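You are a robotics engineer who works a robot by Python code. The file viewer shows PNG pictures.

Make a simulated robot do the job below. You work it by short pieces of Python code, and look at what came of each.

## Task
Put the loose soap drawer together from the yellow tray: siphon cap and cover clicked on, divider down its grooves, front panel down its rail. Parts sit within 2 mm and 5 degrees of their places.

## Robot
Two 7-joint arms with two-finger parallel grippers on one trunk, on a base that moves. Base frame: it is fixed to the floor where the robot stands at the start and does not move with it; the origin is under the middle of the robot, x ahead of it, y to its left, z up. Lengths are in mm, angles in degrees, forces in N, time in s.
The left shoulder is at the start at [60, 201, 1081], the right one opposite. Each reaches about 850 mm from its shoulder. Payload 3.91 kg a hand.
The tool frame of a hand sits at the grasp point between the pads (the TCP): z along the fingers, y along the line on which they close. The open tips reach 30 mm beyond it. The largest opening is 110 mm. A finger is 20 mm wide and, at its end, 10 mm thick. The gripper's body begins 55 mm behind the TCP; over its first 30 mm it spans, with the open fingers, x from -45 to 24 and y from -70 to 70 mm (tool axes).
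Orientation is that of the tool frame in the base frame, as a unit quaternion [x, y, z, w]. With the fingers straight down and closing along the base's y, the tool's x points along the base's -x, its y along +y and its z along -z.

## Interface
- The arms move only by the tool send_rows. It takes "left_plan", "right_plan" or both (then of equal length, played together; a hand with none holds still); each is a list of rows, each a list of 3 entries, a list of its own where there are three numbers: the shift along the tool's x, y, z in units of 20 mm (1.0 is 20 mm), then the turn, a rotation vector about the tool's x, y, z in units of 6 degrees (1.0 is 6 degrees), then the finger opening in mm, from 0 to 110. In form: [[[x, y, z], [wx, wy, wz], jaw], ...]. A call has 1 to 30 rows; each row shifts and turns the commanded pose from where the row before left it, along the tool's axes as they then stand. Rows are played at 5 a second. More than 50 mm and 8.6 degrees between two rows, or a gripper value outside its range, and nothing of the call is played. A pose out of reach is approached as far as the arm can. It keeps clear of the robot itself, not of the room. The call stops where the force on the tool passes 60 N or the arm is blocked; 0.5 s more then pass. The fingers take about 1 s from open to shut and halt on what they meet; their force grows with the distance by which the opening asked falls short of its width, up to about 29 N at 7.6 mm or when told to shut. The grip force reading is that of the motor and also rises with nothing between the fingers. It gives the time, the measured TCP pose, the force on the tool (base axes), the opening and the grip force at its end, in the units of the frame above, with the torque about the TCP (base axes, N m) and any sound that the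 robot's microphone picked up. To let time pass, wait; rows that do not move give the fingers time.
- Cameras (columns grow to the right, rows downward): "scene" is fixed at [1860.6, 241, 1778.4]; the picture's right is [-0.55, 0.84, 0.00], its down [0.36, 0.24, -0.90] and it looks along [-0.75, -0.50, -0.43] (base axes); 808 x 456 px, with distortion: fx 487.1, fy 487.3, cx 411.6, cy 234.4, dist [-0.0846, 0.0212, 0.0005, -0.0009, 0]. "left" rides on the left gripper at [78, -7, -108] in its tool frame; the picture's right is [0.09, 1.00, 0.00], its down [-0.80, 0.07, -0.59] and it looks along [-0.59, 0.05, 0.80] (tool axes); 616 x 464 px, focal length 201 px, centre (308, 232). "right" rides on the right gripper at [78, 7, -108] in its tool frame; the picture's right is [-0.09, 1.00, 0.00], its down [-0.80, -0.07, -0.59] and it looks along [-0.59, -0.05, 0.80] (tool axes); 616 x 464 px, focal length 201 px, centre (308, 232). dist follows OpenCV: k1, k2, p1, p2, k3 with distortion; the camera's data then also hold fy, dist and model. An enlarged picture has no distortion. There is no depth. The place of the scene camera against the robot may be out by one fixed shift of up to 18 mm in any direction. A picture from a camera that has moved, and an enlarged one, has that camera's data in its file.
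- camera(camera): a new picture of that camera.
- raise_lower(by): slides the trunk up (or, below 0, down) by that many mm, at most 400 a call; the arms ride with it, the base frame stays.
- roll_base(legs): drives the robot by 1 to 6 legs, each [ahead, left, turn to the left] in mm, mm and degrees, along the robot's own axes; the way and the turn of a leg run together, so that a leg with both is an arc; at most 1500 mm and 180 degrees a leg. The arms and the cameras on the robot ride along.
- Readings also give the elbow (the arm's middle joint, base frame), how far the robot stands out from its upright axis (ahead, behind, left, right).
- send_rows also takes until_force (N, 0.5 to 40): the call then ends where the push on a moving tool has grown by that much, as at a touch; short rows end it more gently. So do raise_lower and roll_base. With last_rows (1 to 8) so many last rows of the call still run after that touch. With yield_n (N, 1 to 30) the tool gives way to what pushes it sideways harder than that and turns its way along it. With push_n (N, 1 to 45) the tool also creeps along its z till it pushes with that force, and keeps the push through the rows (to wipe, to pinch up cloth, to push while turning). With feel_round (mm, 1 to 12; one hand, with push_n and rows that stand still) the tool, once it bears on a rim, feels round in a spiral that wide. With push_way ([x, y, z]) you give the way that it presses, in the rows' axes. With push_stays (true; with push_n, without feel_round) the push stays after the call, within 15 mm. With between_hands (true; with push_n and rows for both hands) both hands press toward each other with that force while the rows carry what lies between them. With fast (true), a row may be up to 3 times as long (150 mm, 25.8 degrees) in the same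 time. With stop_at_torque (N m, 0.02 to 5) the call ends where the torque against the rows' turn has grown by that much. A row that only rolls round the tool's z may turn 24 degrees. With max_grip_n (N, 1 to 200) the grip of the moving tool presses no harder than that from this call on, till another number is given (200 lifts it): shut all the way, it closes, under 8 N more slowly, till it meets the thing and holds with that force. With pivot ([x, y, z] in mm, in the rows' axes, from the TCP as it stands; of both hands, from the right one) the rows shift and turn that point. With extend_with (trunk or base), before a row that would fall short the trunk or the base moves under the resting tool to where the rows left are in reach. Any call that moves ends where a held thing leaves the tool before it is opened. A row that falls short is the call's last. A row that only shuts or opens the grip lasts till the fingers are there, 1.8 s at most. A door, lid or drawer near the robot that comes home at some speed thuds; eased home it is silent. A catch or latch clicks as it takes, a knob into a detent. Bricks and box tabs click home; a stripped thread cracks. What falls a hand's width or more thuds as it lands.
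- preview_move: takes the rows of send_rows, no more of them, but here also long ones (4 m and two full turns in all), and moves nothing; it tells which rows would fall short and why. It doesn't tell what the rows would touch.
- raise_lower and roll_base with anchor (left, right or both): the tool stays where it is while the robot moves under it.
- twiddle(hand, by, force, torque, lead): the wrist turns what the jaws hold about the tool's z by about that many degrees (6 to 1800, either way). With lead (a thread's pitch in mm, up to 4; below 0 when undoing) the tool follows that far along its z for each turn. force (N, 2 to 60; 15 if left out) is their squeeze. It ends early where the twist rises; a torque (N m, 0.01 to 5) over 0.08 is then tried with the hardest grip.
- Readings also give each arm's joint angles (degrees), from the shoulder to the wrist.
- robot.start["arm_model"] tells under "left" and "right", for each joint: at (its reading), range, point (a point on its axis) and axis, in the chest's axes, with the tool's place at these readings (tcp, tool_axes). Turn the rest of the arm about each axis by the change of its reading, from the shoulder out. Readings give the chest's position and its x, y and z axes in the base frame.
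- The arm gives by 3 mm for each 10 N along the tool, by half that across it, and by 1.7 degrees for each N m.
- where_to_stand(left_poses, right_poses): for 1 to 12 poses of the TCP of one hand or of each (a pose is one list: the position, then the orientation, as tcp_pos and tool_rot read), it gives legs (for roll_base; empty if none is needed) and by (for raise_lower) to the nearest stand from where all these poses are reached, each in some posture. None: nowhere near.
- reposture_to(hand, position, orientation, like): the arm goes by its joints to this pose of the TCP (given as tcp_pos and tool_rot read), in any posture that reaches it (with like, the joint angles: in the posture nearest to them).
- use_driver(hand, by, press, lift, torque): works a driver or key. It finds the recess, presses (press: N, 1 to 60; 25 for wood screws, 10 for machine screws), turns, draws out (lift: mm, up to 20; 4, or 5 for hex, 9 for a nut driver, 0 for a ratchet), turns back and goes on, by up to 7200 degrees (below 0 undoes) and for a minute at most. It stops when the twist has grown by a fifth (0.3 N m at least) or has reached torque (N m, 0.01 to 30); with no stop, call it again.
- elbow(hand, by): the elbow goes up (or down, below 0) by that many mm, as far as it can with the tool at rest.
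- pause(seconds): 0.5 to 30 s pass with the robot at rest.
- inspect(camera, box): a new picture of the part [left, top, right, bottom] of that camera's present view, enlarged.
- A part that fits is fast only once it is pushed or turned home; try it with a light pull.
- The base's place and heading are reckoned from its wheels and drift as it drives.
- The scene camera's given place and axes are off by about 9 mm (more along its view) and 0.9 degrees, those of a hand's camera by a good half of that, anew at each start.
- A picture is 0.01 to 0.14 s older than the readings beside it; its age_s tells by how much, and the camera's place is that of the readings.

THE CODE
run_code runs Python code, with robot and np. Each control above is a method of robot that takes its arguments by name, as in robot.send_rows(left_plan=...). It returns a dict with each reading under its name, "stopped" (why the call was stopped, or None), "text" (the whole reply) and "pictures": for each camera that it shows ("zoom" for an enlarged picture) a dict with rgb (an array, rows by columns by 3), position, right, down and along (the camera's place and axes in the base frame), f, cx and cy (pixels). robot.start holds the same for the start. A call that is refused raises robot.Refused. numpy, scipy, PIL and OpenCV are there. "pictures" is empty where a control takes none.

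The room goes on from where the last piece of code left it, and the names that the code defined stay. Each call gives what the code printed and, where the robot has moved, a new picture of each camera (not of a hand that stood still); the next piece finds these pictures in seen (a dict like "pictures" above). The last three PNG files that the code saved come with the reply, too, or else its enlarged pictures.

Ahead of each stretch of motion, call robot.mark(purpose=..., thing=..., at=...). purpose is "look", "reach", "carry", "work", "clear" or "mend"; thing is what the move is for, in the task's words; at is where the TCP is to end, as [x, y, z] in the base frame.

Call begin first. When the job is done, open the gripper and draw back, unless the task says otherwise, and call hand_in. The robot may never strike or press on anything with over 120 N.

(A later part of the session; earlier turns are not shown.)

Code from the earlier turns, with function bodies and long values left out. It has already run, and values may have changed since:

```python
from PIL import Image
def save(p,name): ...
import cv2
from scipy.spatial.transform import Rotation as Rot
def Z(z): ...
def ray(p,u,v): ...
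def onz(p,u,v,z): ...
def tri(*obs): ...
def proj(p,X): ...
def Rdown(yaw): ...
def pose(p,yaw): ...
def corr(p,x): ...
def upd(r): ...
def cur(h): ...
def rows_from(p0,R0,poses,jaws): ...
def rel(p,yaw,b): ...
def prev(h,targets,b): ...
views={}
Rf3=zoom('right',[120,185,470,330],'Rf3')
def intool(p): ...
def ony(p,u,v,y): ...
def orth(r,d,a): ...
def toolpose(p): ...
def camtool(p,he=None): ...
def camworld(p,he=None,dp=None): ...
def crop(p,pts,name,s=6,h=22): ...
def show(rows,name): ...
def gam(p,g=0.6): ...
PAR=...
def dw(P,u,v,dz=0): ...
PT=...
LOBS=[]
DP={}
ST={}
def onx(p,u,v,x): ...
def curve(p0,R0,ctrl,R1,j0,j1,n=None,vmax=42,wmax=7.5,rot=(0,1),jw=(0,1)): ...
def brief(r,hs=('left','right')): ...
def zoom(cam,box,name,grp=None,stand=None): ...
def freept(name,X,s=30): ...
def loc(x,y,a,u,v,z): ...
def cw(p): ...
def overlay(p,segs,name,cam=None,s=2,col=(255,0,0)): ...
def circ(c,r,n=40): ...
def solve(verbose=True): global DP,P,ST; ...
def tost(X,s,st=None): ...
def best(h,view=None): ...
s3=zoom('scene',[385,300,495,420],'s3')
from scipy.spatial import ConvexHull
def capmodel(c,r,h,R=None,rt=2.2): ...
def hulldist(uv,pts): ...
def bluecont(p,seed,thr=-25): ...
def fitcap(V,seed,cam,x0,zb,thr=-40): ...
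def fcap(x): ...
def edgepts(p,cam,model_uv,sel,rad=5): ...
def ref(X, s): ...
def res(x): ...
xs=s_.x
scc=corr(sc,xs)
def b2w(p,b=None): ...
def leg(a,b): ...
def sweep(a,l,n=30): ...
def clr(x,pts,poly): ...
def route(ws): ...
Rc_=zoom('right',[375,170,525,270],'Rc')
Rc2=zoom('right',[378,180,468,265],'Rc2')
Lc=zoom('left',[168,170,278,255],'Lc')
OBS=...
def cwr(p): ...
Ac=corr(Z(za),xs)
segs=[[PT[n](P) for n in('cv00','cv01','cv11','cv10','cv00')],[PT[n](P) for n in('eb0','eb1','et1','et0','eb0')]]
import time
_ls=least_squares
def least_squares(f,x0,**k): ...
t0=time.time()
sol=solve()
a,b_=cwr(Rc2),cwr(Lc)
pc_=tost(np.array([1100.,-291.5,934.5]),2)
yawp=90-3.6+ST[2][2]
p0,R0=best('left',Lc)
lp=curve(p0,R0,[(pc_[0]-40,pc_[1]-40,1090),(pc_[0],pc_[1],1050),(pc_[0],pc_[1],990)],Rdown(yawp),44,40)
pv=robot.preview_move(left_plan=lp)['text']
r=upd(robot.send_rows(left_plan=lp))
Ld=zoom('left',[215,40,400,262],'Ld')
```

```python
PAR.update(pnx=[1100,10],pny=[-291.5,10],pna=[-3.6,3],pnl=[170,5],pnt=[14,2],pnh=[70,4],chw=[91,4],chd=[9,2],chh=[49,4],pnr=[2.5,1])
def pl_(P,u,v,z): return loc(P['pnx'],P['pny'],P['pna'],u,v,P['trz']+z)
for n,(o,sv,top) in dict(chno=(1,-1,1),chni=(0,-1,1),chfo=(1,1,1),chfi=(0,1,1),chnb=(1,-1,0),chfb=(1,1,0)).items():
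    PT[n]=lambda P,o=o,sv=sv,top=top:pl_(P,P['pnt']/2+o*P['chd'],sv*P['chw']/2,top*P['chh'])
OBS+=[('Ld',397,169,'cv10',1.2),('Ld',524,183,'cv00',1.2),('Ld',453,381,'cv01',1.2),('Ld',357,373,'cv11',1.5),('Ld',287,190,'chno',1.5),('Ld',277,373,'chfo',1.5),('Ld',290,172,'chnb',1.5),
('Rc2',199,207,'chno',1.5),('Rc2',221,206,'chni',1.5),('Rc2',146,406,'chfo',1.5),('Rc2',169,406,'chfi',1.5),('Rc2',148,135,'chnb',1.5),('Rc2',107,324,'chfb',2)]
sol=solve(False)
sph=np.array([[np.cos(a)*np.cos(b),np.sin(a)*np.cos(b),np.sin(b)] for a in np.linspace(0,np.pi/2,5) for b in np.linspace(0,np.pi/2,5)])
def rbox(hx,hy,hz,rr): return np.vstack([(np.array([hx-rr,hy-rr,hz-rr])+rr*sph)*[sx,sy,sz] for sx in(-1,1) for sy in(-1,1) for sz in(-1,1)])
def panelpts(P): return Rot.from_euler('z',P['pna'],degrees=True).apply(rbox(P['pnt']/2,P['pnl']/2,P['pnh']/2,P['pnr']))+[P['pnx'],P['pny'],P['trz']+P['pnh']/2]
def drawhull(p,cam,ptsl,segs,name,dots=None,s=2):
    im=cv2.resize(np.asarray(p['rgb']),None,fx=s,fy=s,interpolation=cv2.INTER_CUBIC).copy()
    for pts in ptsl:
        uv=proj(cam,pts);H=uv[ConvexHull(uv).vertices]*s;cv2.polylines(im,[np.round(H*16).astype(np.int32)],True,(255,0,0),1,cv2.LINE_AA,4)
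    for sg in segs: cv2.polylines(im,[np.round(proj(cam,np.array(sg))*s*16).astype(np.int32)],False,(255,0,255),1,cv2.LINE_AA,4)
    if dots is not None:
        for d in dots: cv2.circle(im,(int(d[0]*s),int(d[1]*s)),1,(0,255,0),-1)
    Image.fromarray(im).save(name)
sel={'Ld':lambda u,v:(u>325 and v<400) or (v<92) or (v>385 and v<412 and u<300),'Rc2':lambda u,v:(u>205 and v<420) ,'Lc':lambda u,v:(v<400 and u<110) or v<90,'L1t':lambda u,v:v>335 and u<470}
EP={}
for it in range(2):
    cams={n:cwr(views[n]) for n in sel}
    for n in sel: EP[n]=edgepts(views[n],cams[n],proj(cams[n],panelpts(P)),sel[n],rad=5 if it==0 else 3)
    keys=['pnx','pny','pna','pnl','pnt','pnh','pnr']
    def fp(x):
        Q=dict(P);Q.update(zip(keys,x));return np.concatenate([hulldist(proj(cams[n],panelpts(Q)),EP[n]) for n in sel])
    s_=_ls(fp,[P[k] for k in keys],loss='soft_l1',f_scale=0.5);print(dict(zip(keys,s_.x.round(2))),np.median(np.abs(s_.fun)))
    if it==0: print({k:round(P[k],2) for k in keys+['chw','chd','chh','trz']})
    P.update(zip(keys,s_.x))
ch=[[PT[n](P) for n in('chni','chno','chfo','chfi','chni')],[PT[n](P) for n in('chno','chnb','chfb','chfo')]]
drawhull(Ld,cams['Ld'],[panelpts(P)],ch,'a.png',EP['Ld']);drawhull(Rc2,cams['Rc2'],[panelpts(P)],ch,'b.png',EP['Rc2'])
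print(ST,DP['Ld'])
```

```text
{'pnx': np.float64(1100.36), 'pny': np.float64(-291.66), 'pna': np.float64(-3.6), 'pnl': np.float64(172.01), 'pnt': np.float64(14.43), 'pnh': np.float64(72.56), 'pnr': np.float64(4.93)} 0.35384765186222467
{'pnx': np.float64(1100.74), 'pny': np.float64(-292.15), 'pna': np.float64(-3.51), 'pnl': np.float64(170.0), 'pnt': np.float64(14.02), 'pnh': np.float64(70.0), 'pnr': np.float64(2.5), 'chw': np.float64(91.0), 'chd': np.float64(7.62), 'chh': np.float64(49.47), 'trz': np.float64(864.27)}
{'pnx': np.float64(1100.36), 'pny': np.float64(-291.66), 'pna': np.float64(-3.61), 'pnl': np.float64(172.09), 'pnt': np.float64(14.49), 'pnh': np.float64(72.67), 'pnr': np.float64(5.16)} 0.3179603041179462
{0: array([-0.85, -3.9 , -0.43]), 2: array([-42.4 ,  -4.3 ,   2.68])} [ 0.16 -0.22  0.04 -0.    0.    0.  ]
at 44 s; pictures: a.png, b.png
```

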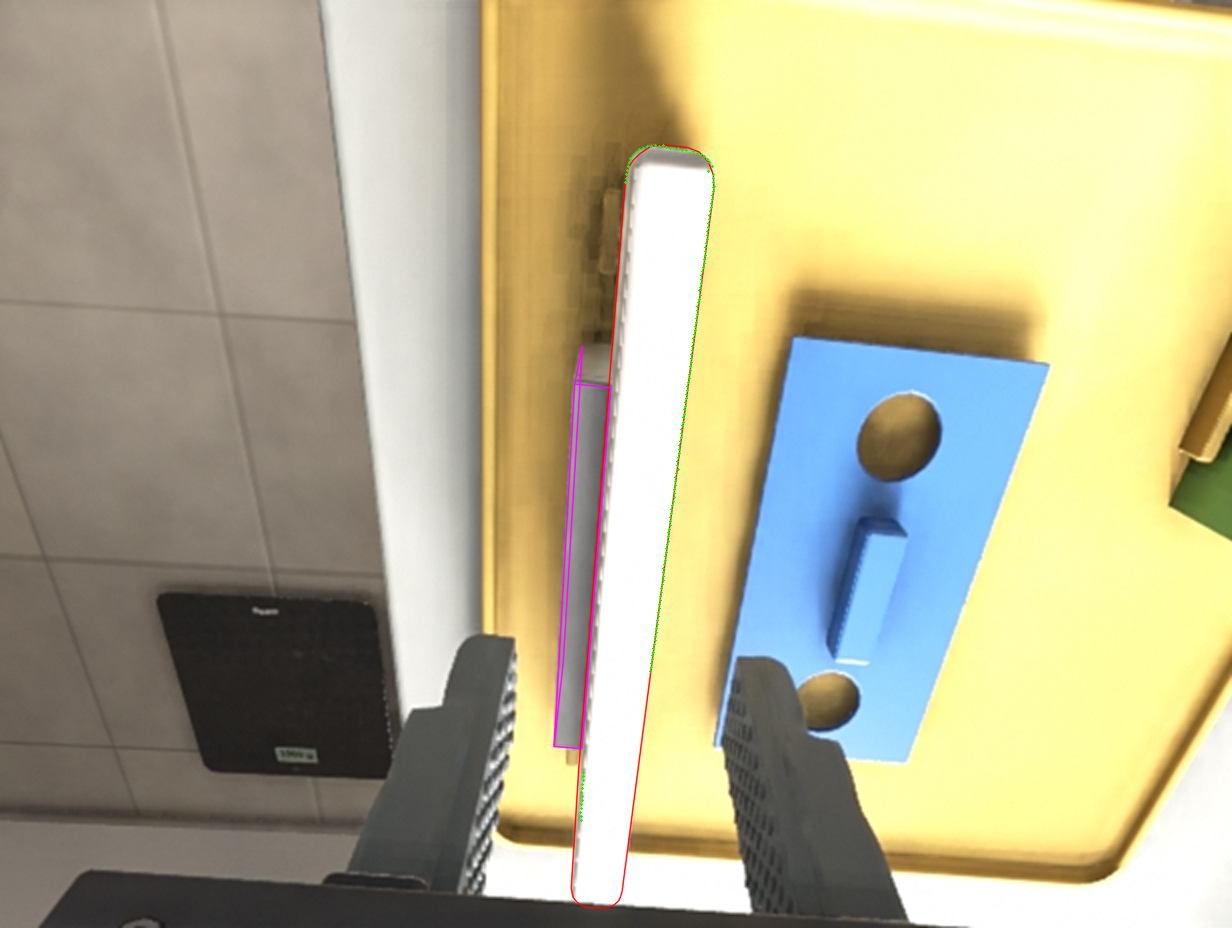

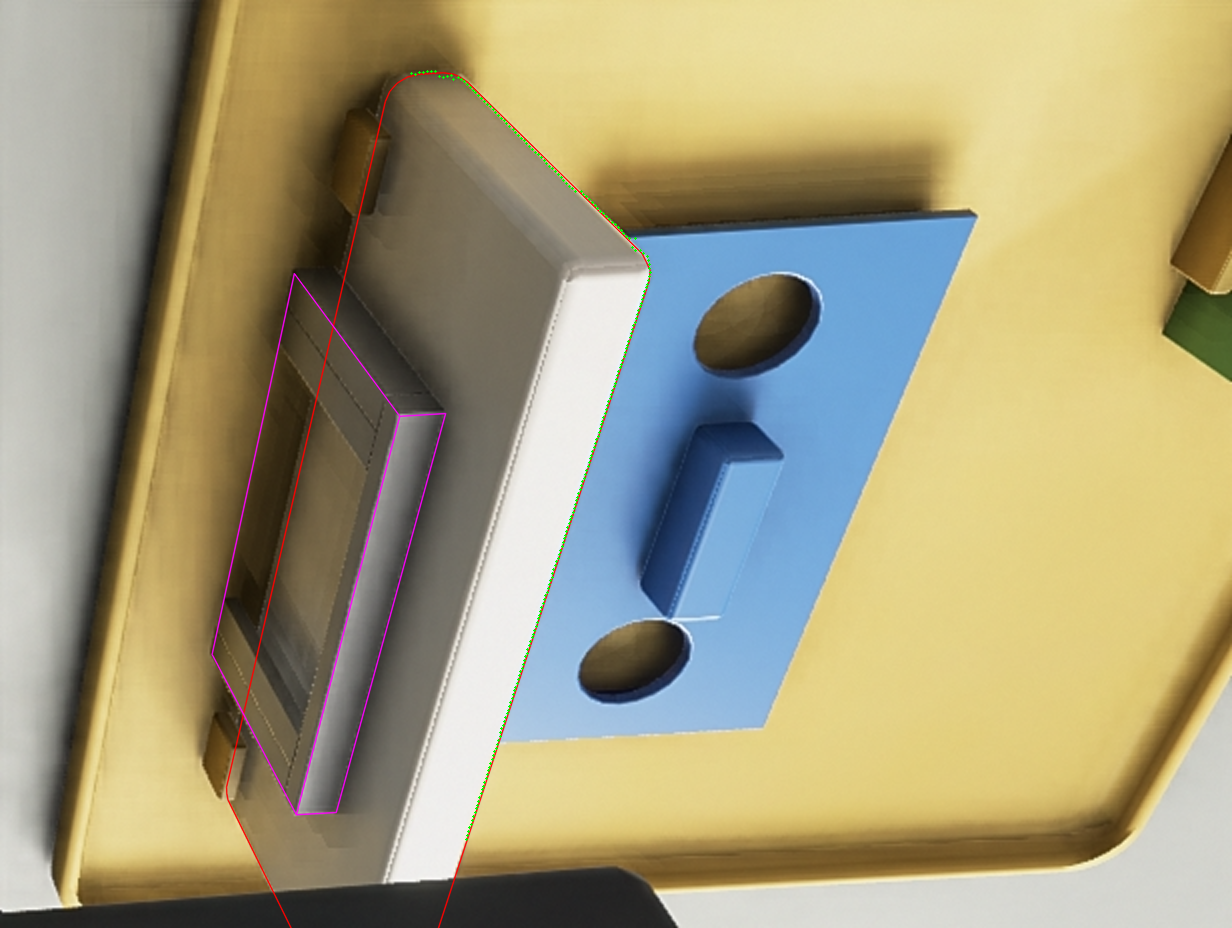

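```python
P.update(pnx=1100.5,pny=-291.9,pna=-3.55,pnl=170,pnt=14,pnh=70,pnr=2.5)
g=tost(np.array([1100.5,-291.9,946.5]),2);yawp=90-3.55+ST[2][2]
p0,R0=best('left',Ld);print(p0,g,yawp)
lp=curve(p0,R0,[(g[0],g[1],975),g],Rdown(yawp),41,30,n=5)
r=upd(robot.send_rows(left_plan=lp,until_force=5));brief(r,['left'])
Le=zoom('left',[215,40,400,262],'Le')
ch=[[PT[n](P) for n in('chni','chno','chfo','chfi','chni')],[PT[n](P) for n in('chno','chnb','chfb','chfo')],[PT[n](P) for n in('cv00','cv01','cv11','cv10','cv00')]]
drawhull(Le,cwr(Le),[panelpts(P)],ch,'a.png');print(best('left',Le)[0])
```

```text
[1071.91 -276.58  990.8 ] [1071.33 -277.13  946.5 ] 89.13409008862676
left [1072.5 -277.8  945.3] yaw/tilts [88.87 -0.16 -0.16] F [-0.5, -0.4, 0.8] T [0.02, 0.01, 0.01] w 30.2 gf 0.0 q [-23.4, 70.0, -7.0, 42.8, -12.4, 74.9, 22.9]
base [1077.4, -905.4, 90.6] chest [1074.9, -901.8, 1080.4] stopped None t 46.4
["left joints allow a turn about the tool's z of: [210.0, -160.0]", 'stops so far: 1']
Le 419.3 309.0 401.3
[1071.77 -277.47  945.83]
at 46 s; pictures: scene, left, a.png
```

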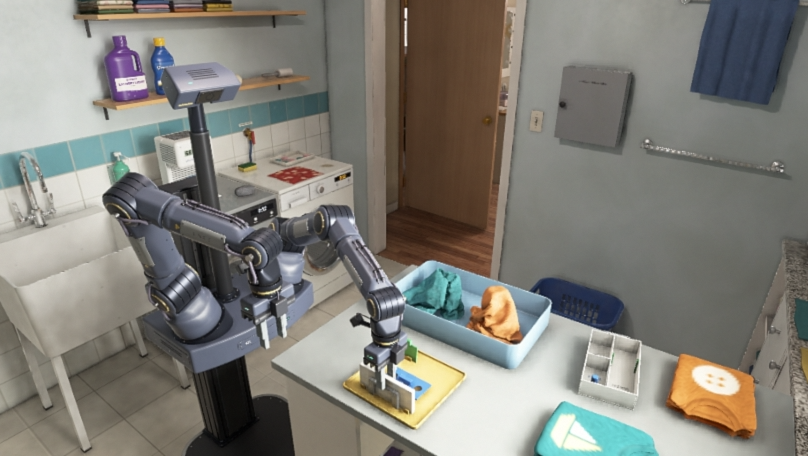

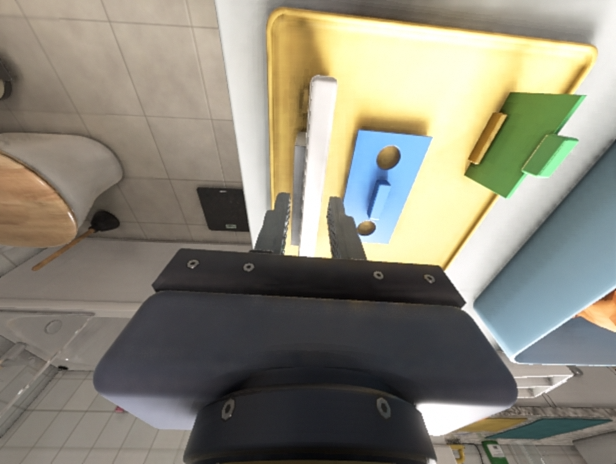

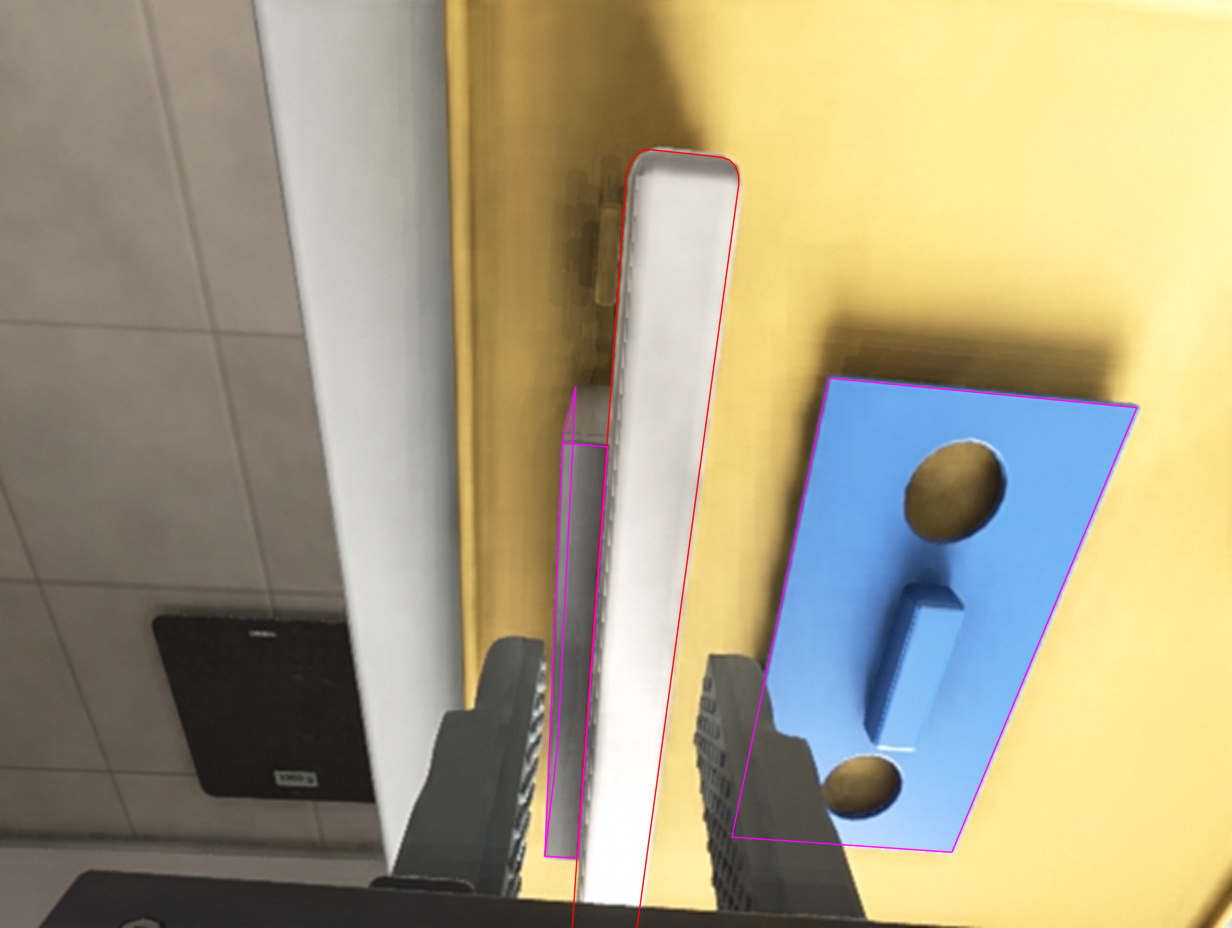

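```python
r=upd(robot.send_rows(left_plan=[[[0,0,0],[0,0,0],0]]));brief(r,['left'])
Lg=zoom('left',[215,40,400,262],'Lg')
drawhull(Lg,cwr(Lg),[panelpts(P)],ch,'a.png');tg,Qg=best('left',Lg);print(tg)
Rg=zoom('right',[378,180,488,270],'Rg')
```

```text
left [1071.5 -277.   946.8] yaw/tilts [89.03  0.   -0.16] F [-0.5, -0.8, -0.3] T [0.01, 0.06, 0.07] w 13.2 gf 29.2 q [-23.5, 70.0, -7.1, 42.7, -12.4, 75.1, 23.0]
base [1077.4, -905.4, 90.6] chest [1074.9, -901.8, 1080.4] stopped None t 47.0
["left joints allow a turn about the tool's z of: [210.0, -160.0]", 'stops so far: 1']
Lg 419.3 309.0 401.3
[1071.97 -277.11  947.32]
Rg 1034.2 -336.4 268.1
at 47 s; pictures: scene, left, a.png
```

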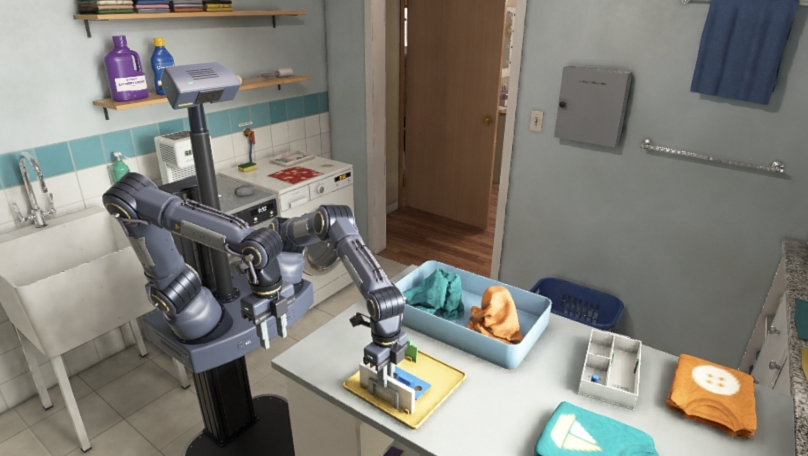

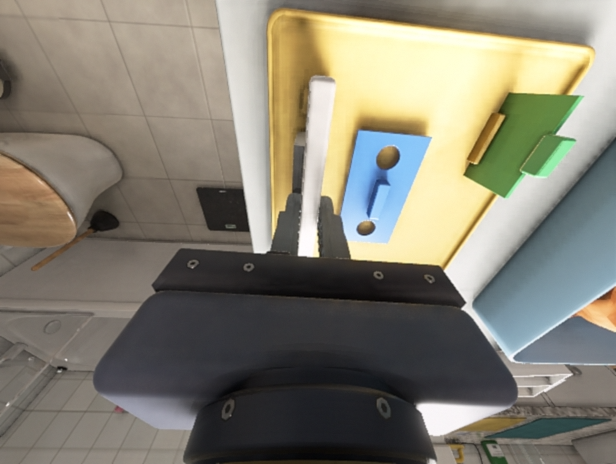

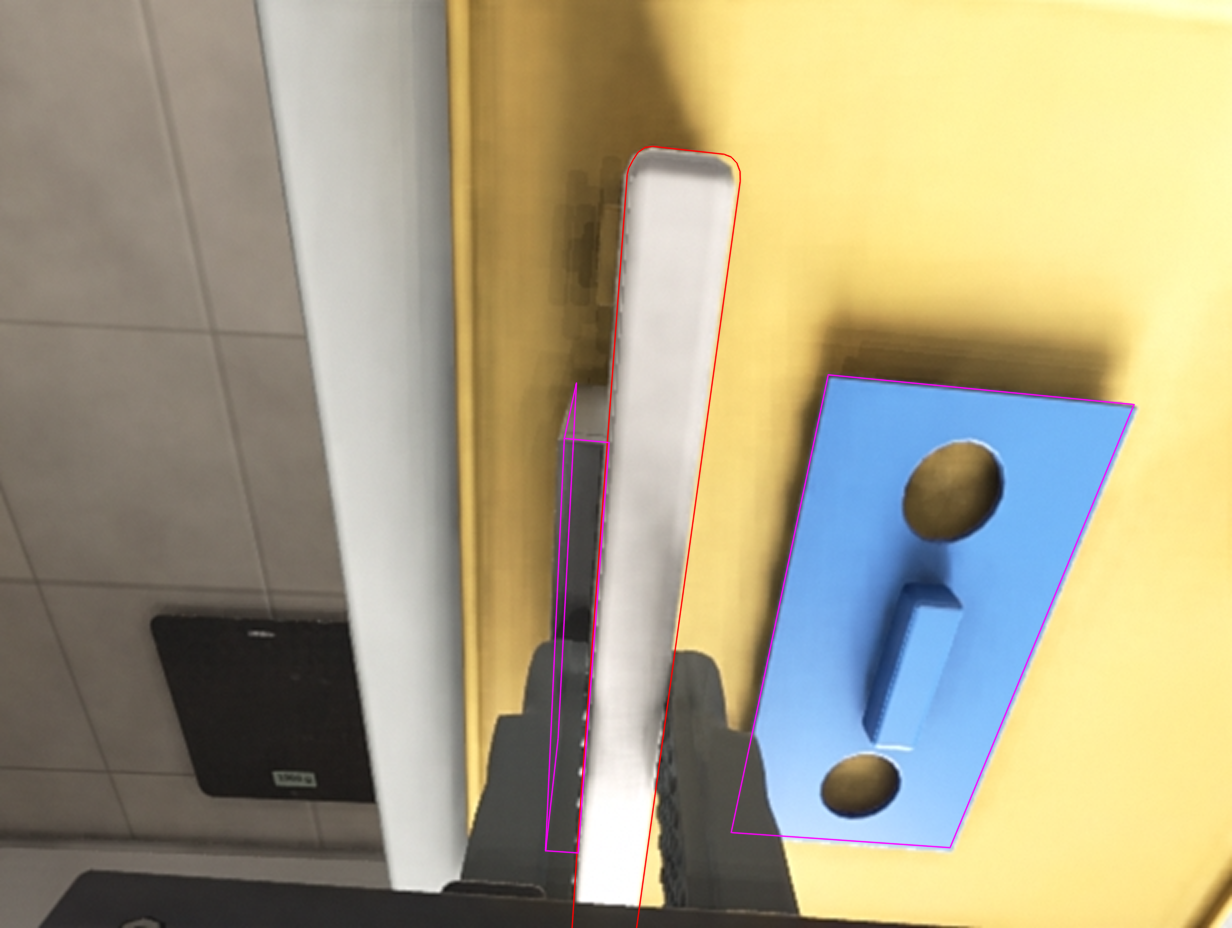

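```python
cvp=tost(np.array([P['cvx'],P['cvy'],P['cvz']]),2);yawc=90+P['cva']+ST[2][2];print(cvp,yawc)
tl=b2w([430,250,1150])
lp=curve(tg,Qg,[tg+[0,0,110],tg+[0,-20,190],tl],Rdown(90.6),0,0,vmax=40,rot=(0.3,1))
p0,R0=best('right')
rp=curve(p0,R0,[(cvp[0]+50,cvp[1]-40,1080),(cvp[0],cvp[1],1020),(cvp[0],cvp[1],950)],Rdown(yawc),39,36)
lead=[[[0,0,-3/20],[0,0,0],0]]
lp=lead+lp;d=8
rp=[[[0,0,0],[0,0,0],39]]*d+rp;lp=lp+[[[0,0,0],[0,0,0],0]]*(len(rp)-len(lp))
def play(p,R,rows):
    out=[]
    for s,w,j in rows: p=p+R.apply(np.array(s)*20);R=R*Rot.from_rotvec(np.radians(np.array(w)*6));out.append(p)
    return np.array(out)
a_,b_=play(tg,Qg,lp),play(p0,R0,rp);print(len(lp),np.linalg.norm(a_-b_,axis=1).round(),a_[:6]-tg)
pv=robot.preview_move(left_plan=lp,right_plan=rp)['text'];print(pv);assert 'every row' in pv
robot.mark(purpose='reach',thing='cover (the left hand lifts the front panel clear)',at=[float(cvp[0]),float(cvp[1]),904])
r=upd(robot.send_rows(left_plan=lp,right_plan=rp));brief(r)
Rh=zoom('right',[215,90,385,262],'Rh')
Lh=zoom('left',[215,40,400,262],'Lh')
```

```text
[1000.97 -268.16  871.98] 89.1382118089162
21 [300. 298. 290. 278. 266. 259. 263. 276. 289. 297. 299. 301. 308. 312. 312. 308. 307. 315. 328. 338. 342.] [[  0.     0.01   3.  ]
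 [  0.    -0.01   8.19]
 [ -0.06  -0.28  23.75]
 [ -0.8   -1.75  49.63]
 [ -4.92  -7.17  84.91]
 [-16.71 -19.36 119.73]]
every row is in reach
left [ 820.9 -479.  1151.1] yaw/tilts [90.65 -0.08 -0.24] F [0.1, -0.3, -1.1] T [0.02, 0.01, -0.02] w 13.2 gf 28.4 q [-18.3, 11.0, -12.4, 89.6, -17.6, 82.2, 8.8]
right [ 998.8 -268.4  950. ] yaw/tilts [89.11 -0.16  0.16] F [0.5, -0.2, -0.4] T [-0.04, -0.02, 0.01] w 37.0 gf 0.0 q [-24.9, 82.0, 6.0, 20.8, -24.2, 86.6, 31.0]
base [1077.5, -905.4, 90.6] chest [1073.6, -902.1, 1079.6] stopped None t 52.2
["left joints allow a turn about the tool's z of: [180.0, -170.0]", "right joints allow a turn about the tool's z of: [140.0, -200.0]", 'stops so far: 1']
Rh 541.2 329.6 383.1
Lh 419.3 309.0 401.3
at 52 s; pictures: scene, right, left, 105_zoom.png, 106_zoom.png
```

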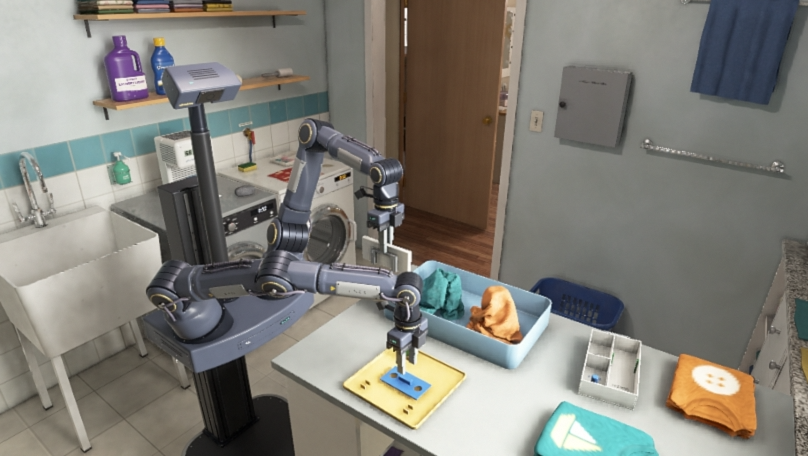

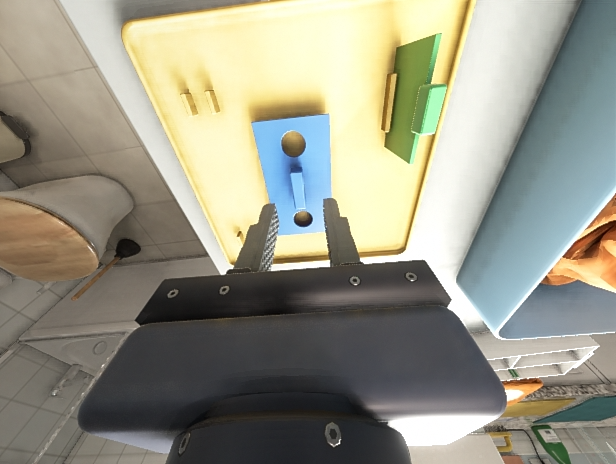

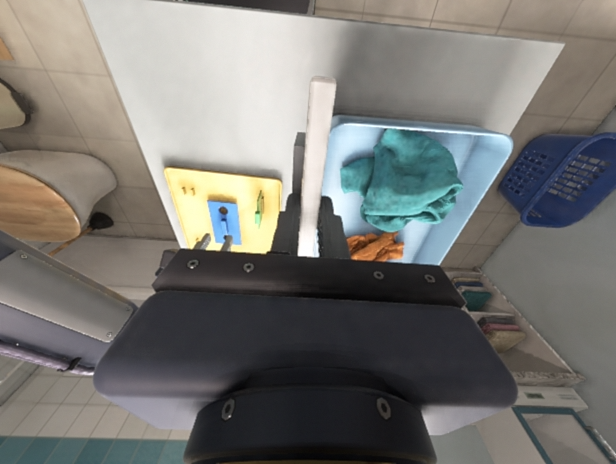

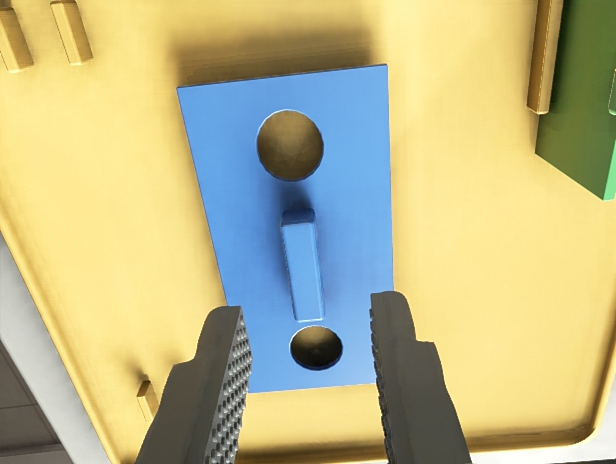

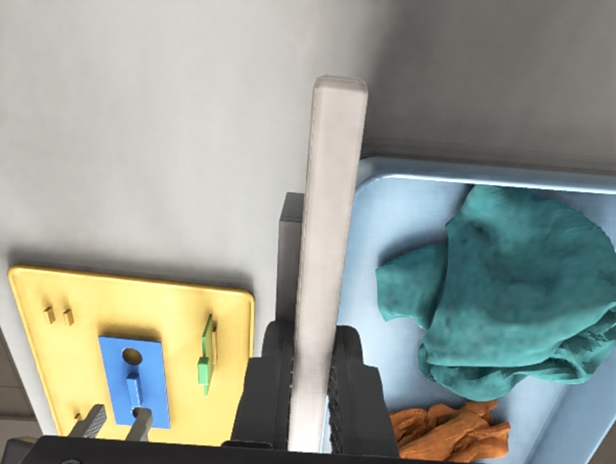

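```python
OBS+=[('Rh',178,89,'cv10',1),('Rh',387,66,'cv00',1),('Le',414,189,'cv10',1),('Le',569,204,'cv00',1),('Le',476,425,'cv01',1),('Rh',535,153,'eb1',1.5),('Rh',606,200,'et1',1.5)]
def el(a,b): return lambda P:(PT[a](P),PT[b](P))
LOBS+=[('Rh',260,392.5,el('cv11','cv01'),1),('Rh',370,384,el('cv11','cv01'),1),('Rh',226.5,300,el('cv10','cv11'),1),('Rh',394,285,el('cv00','cv01'),1)]
for k in ('pnx','pny','pna'): PAR[k][0]=P[k]
sol=solve()
overlay(Rh,[[PT[n](P) for n in('cv00','cv01','cv11','cv10','cv00')]],'a.png',cam=cwr(Rh))
```

```text
ox=570.4(0.5) oy=78.9(0.5) hd=8.3(0.1) zt=909.4(0.8) W=139.0(0.4) Lg=239.5(0.6) mv=64.5(0.3) cu=119.9(0.4) pu=204.5(0.5) pv=32.9(0.3) ph=19.0(0.5) H=49.1(0.7) t=3.0(0.2) fw=9.6(0.1) fz=30.1(0.3) capx=949.4(0.8) capy=-200.1(0.5) capz=898.4(1.3) trz=864.2(0.9) dvx=940.2(0.7) dvy=-336.5(0.7) dva=-3.4(0.5) dvw=68.8(0.6) dvh=52.8(0.6) cvx=1030.6(0.8) cvy=-279.4(0.6) cva=-3.7(0.3) cvl=121.3(0.4) cvw=65.8(0.3) cvz=872.1(0.9) fo=0.8(0.1) pnx=1100.6(1.4) pny=-292.0(1.0) pna=-3.6(0.4) pnl=170.0(5.0) pnt=14.0(2.0) pnh=70.0(4.0) chw=91.0(0.6) chd=7.6(0.5) chh=49.5(0.7) pnr=2.5(1.0)
HE {'left': array([ 3.09, -0.82, -9.38,  0.09, -0.1 , -0.03]), 'right': array([ 6.12,  5.53, -5.64, -0.71, -0.07,  0.43])} [0.36 0.26 0.54 0.07 0.1  0.06 0.37 0.25 0.57 0.08 0.1  0.07]
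ST {0: array([-0.96, -3.89, -0.43]), 2: array([-42.95,  -5.4 ,   2.79])}
{'L0': [0.1, 0.1, 0.1], 'L1': [-0.1, 0.6, -0.2], 'L2': [-0.1, -0.6, 0.6], 'L7': [0.0, 0.0, 0.0], 'Lc': [-0.1, -0.1, -0.1], 'Ld': [0.0, -0.3, -0.0], 'Le': [-0.0, -0.1, 0.0], 'R0': [-0.1, -0.1, 0.0], 'R1': [0.4, -0.6, -0.3], 'R2': [-0.2, 0.1, -0.1], 'R4': [0.2, -0.1, 0.1], 'R7': [-0.1, 0.5, -0.1], 'Rc': [-0.0, 0.3, 0.1], 'Rh': [0.1, 0.2, -0.2]}
big [('L1t', 'db0', [-0.2, -1.9]), ('R2t', 'db1', [-0.6, -2.5]), ('L1t', 'cv01', [-0.7, 2.7]), ('R2t', 'dt0', [-0.4, 2.0]), ('R2t', 'dt1', [-0.7, 2.6]), ('Rh', 'eb1', [2.5, -0.8]), ('Rh', 'et1', [-3.1, 1.0])] rms 0.6948975753356047
at 52 s; pictures: a.png
```

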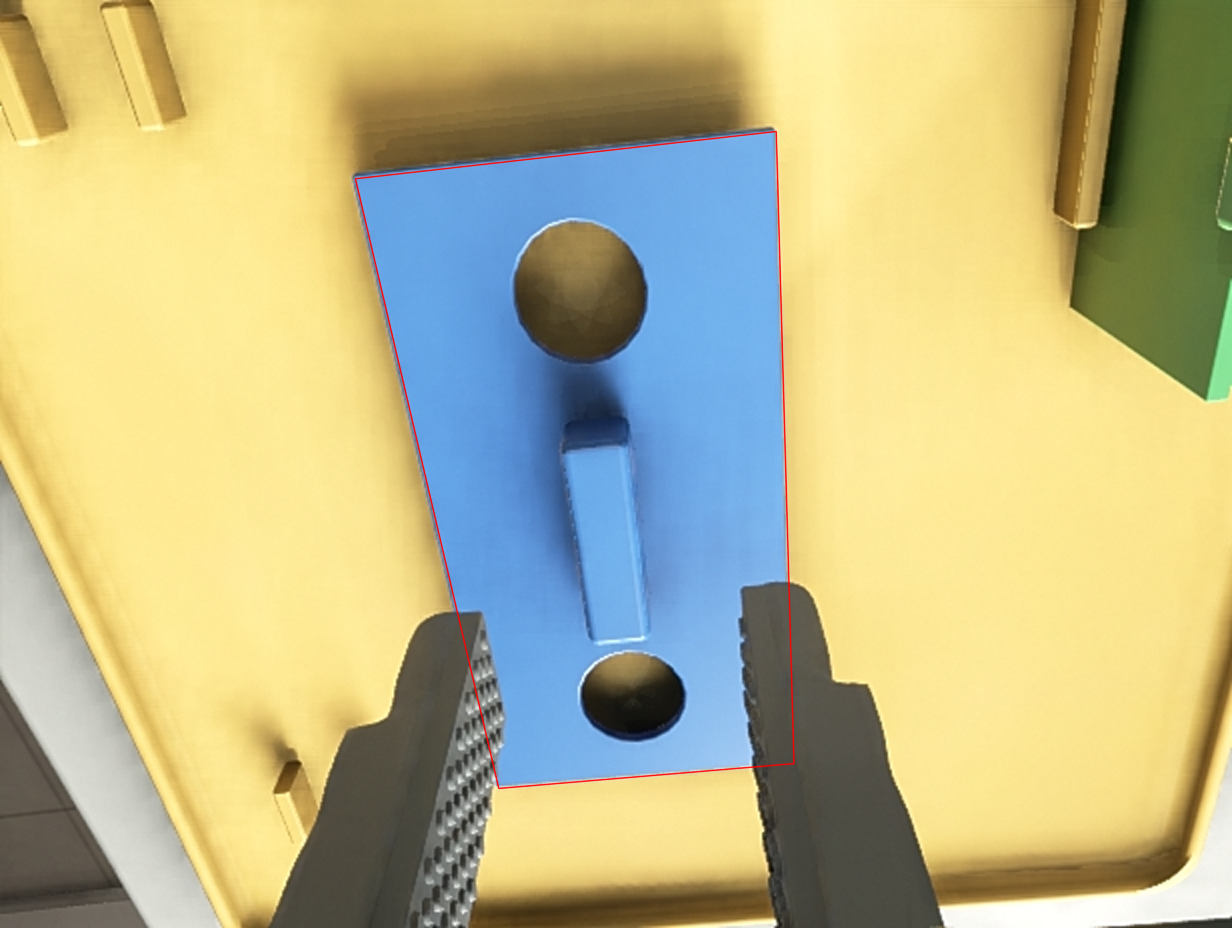

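```python
g=tost(np.array([P['cvx'],P['cvy'],903.6]),2);yawc=90+P['cva']+ST[2][2]
p0,R0=best('right',Rh);print(p0,g,yawc)
rp=curve(p0,R0,[(g[0],g[1],930),g],Rdown(yawc),37,28,n=5)
r=upd(robot.send_rows(right_plan=rp,until_force=5));brief(r,['right'])
Ri=zoom('right',[215,90,385,262],'Ri')
overlay(Ri,[[PT[n](P) for n in('cv00','cv01','cv11','cv10','cv00')]],'a.png',cam=cwr(Ri));print(best('right',Ri)[0])
```

```text
[ 998.66 -267.29  949.89] [1000.85 -268.41  903.6 ] 89.13185200690518
right [1000.8 -271.   903.4] yaw/tilts [89.03  0.   -0.32] F [0.1, 0.0, -0.3] T [0.0, -0.03, 0.0] w 28.2 gf 0.0 q [-23.2, 83.5, 5.7, 25.7, -24.0, 80.6, 31.8]
base [1077.5, -905.4, 90.6] chest [1073.6, -902.1, 1079.6] stopped None t 54.7
["right joints allow a turn about the tool's z of: [140.0, -210.0]", 'stops so far: 1']
Ri 541.2 329.6 383.1
[1001.59 -270.49  904.71]
at 55 s; pictures: scene, right, a.png
```

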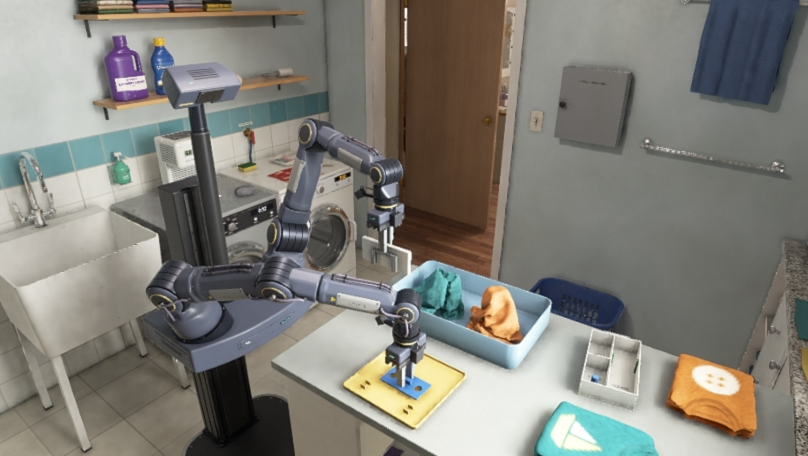

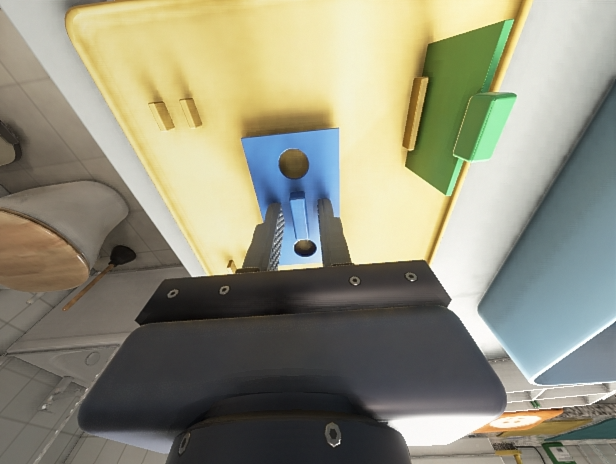

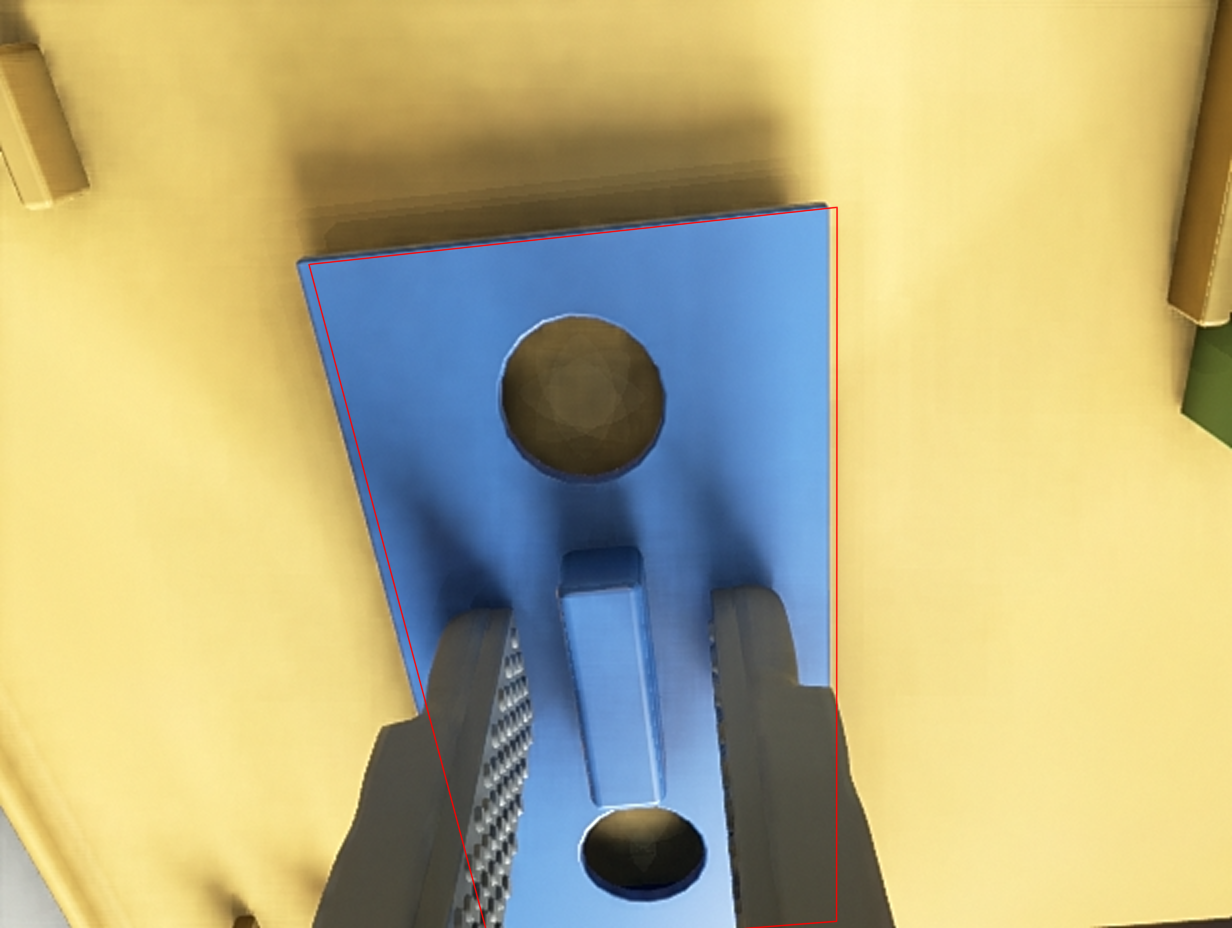

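```python
Rid=zoom('right',[385,10,535,205],'Rid')
r=upd(robot.send_rows(right_plan=[[[0,0,0],[0,0,0],0]]));brief(r,['right'])
Rj=zoom('right',[225,115,365,270],'Rj')
save(Rid,'a.png');save(Rj,'b.png')
```

```text
Rid 477.3 -53.7 528.2
right [1000.5 -271.1  903.6] yaw/tilts [89.03  0.   -0.32] F [-0.7, 0.3, -0.2] T [-0.04, 0.0, 0.0] w 10.9 gf 29.3 q [-23.3, 83.6, 5.7, 25.4, -24.0, 80.9, 31.7]
base [1077.5, -905.4, 90.6] chest [1073.5, -902.1, 1079.6] stopped None t 55.7
["right joints allow a turn about the tool's z of: [140.0, -210.0]", 'stops so far: 1']
Rj 600.5 346.9 350.2
at 56 s; pictures: scene, right, a.png, b.png
```

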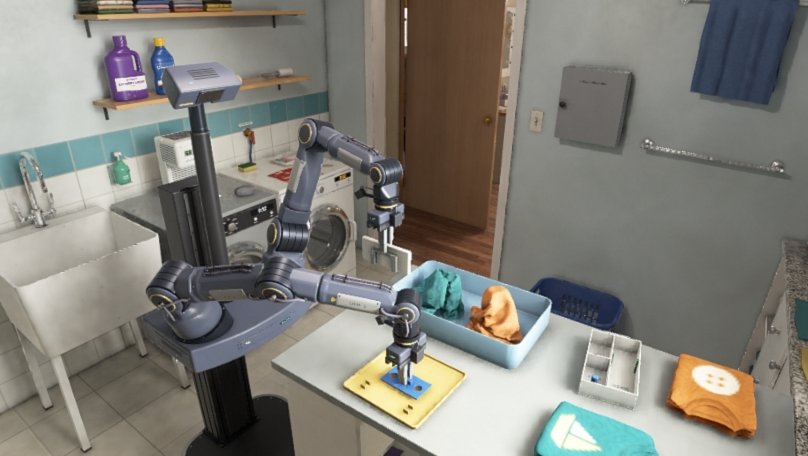

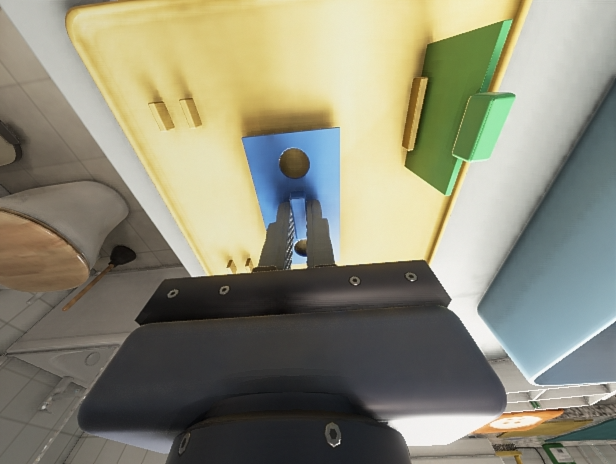

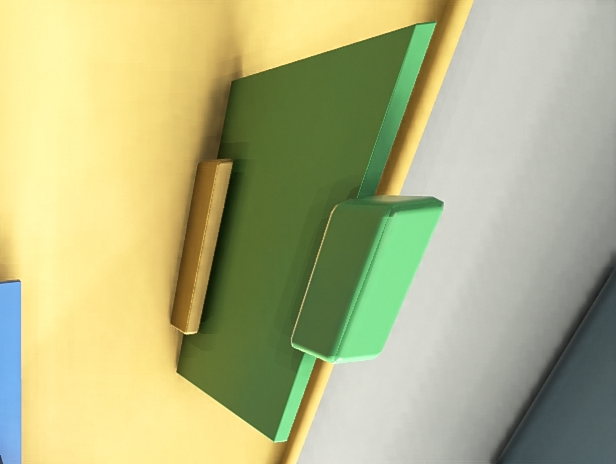

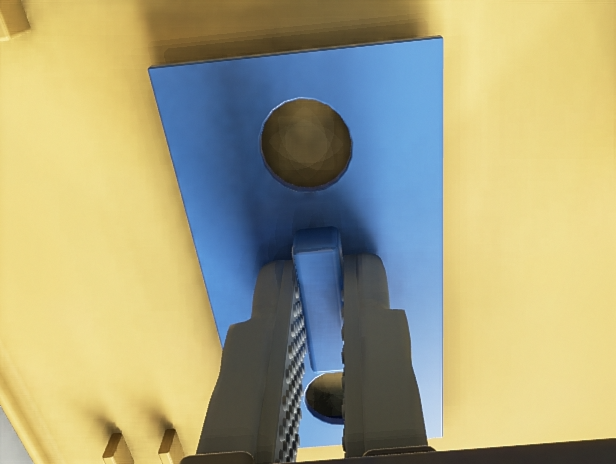

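```python
p0,R0=best('right',Rj);tr=b2w([470,-150,1110])
robot.mark(purpose='carry',thing='cover',at=[738,137,945])
rp=curve(p0,R0,[p0+[0,-5,90],p0+[30,-50,170],tr],Rdown(90.6),0,0,vmax=42,rot=(0.3,1))
pv=robot.preview_move(right_plan=rp)['text'];print(len(rp),pv);assert 'every row' in pv
r=upd(robot.send_rows(right_plan=rp));brief(r)
Rk=zoom('right',[225,115,365,270],'Rk')
b=r['robot x, y, heading'];bt=list(ref([b[0],b[1],0],2)[:2])+[b[2]-ST[2][2]];print(bt)
legs=route([bt,(70,-900,35),(212,-75,15)])
```

```text
12 every row is in reach
left [ 821.3 -479.1 1151.3] yaw/tilts [90.65 -0.08 -0.24] F [-0.8, -0.5, -1.6] T [0.01, 0.02, 0.0] w 13.2 gf 29.3 q [-18.2, 11.1, -12.4, 89.6, -17.5, 82.1, 8.8]
right [1225.  -433.1 1109. ] yaw/tilts [90.81 -0.08 -0.24] F [-0.4, 0.1, -1.1] T [-0.01, -0.02, 0.02] w 10.9 gf 29.5 q [-11.5, 23.2, 7.3, 87.2, -22.4, 77.5, 24.6]
base [1077.4, -905.4, 90.6] chest [1073.1, -903.1, 1081.7] stopped None t 58.4
["right joints allow a turn about the tool's z of: [160.0, -210.0]", 'stops so far: 1']
Rk 600.5 346.9 350.2
[np.float64(1076.0550142646955), np.float64(-919.3855354008188), np.float64(87.81078160168786)]
[-481.  925.  -53.] end [  69.96 -900.     35.  ]
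 base-table [41, 61, 76, 89, 98, 103, 104, 103, 97, 100, 114, 137, 162, 190, 220]
 base-cab [59, 78, 94, 106, 115, 121, 122, 120, 123, 137, 158, 183, 210, 239, 270]
 chest [92, 121, 139, 153, 165, 170, 167, 162, 163, 169, 176, 193, 221, 240, 265]
[480. 691. -20.] end [212. -75.  15.]
 base-table [220, 189, 158, 129, 101, 79, 69, 64, 57, 49, 39, 29, 18, 5, -8]
 base-cab [271, 240, 210, 181, 154, 132, 120, 115, 109, 102, 94, 84, 77, 81, 97]
 chest [265, 239, 217, 185, 162, 148, 134, 123, 117, 110, 103, 94, 84, 72, 58]
at 58 s; pictures: scene, right, 117_zoom.png
```

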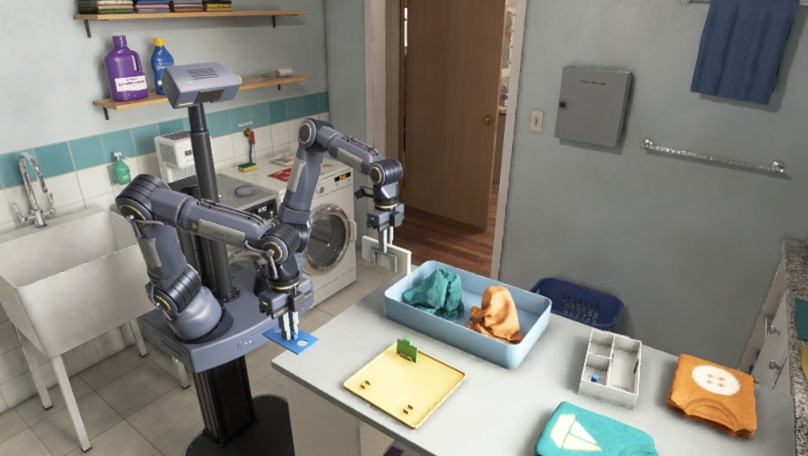

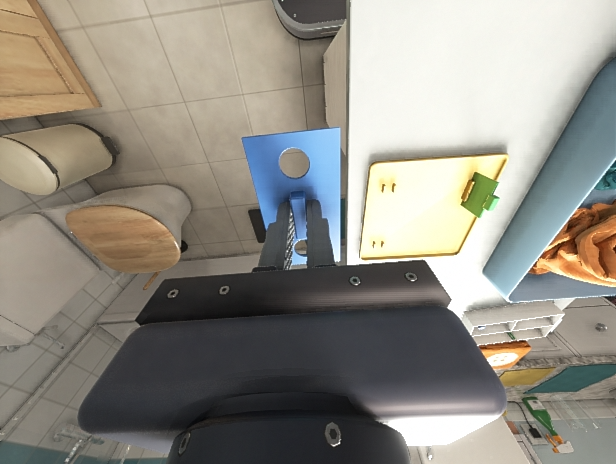

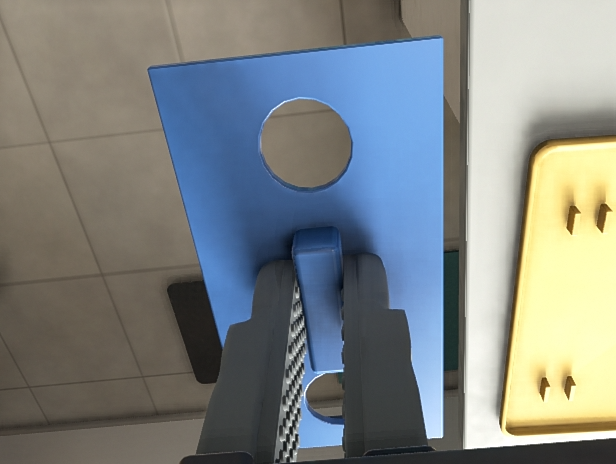

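```python
Rf3['grp']='R1';Rf3['stand']=1
top=tri((cw(Rf3),270,160),(corr(s3,xs),600,0));print(top, tri((cw(Rf3),270,160),(scc,497,286)))
assert tri((cw(Rf3),270,160),(scc,497,286))[0][2]<1045
r=upd(robot.roll_base(legs=legs));brief(r)
```

```text
(array([ 720.51, -186.97,  996.63]), array([0.77, 0.77])) (array([ 698.41, -185.74, 1032.02]), array([1.28, 1.28]))
left [ 575.6  232.8 1151.5] yaw/tilts [13.67 -0.03 -0.23] F [0.1, -0.7, -0.8] T [0.04, -0.01, -0.01] w 13.2 gf 28.9 q [-18.2, 11.0, -12.4, 89.7, -17.6, 82.1, 8.8]
right [ 709.7 -149.7 1110.2] yaw/tilts [13.78 -0.23  0.03] F [0.2, -0.1, -0.5] T [-0.04, 0.05, 0.04] w 10.9 gf 28.8 q [-11.6, 22.9, 7.3, 87.6, -22.5, 77.1, 24.8]
base [220.4, -109.6, 13.7] chest [220.2, -108.2, 1081.5] stopped None t 67.9
['stops so far: 1', 'cut short: leg 1']
at 68 s; pictures: scene, right, left
```

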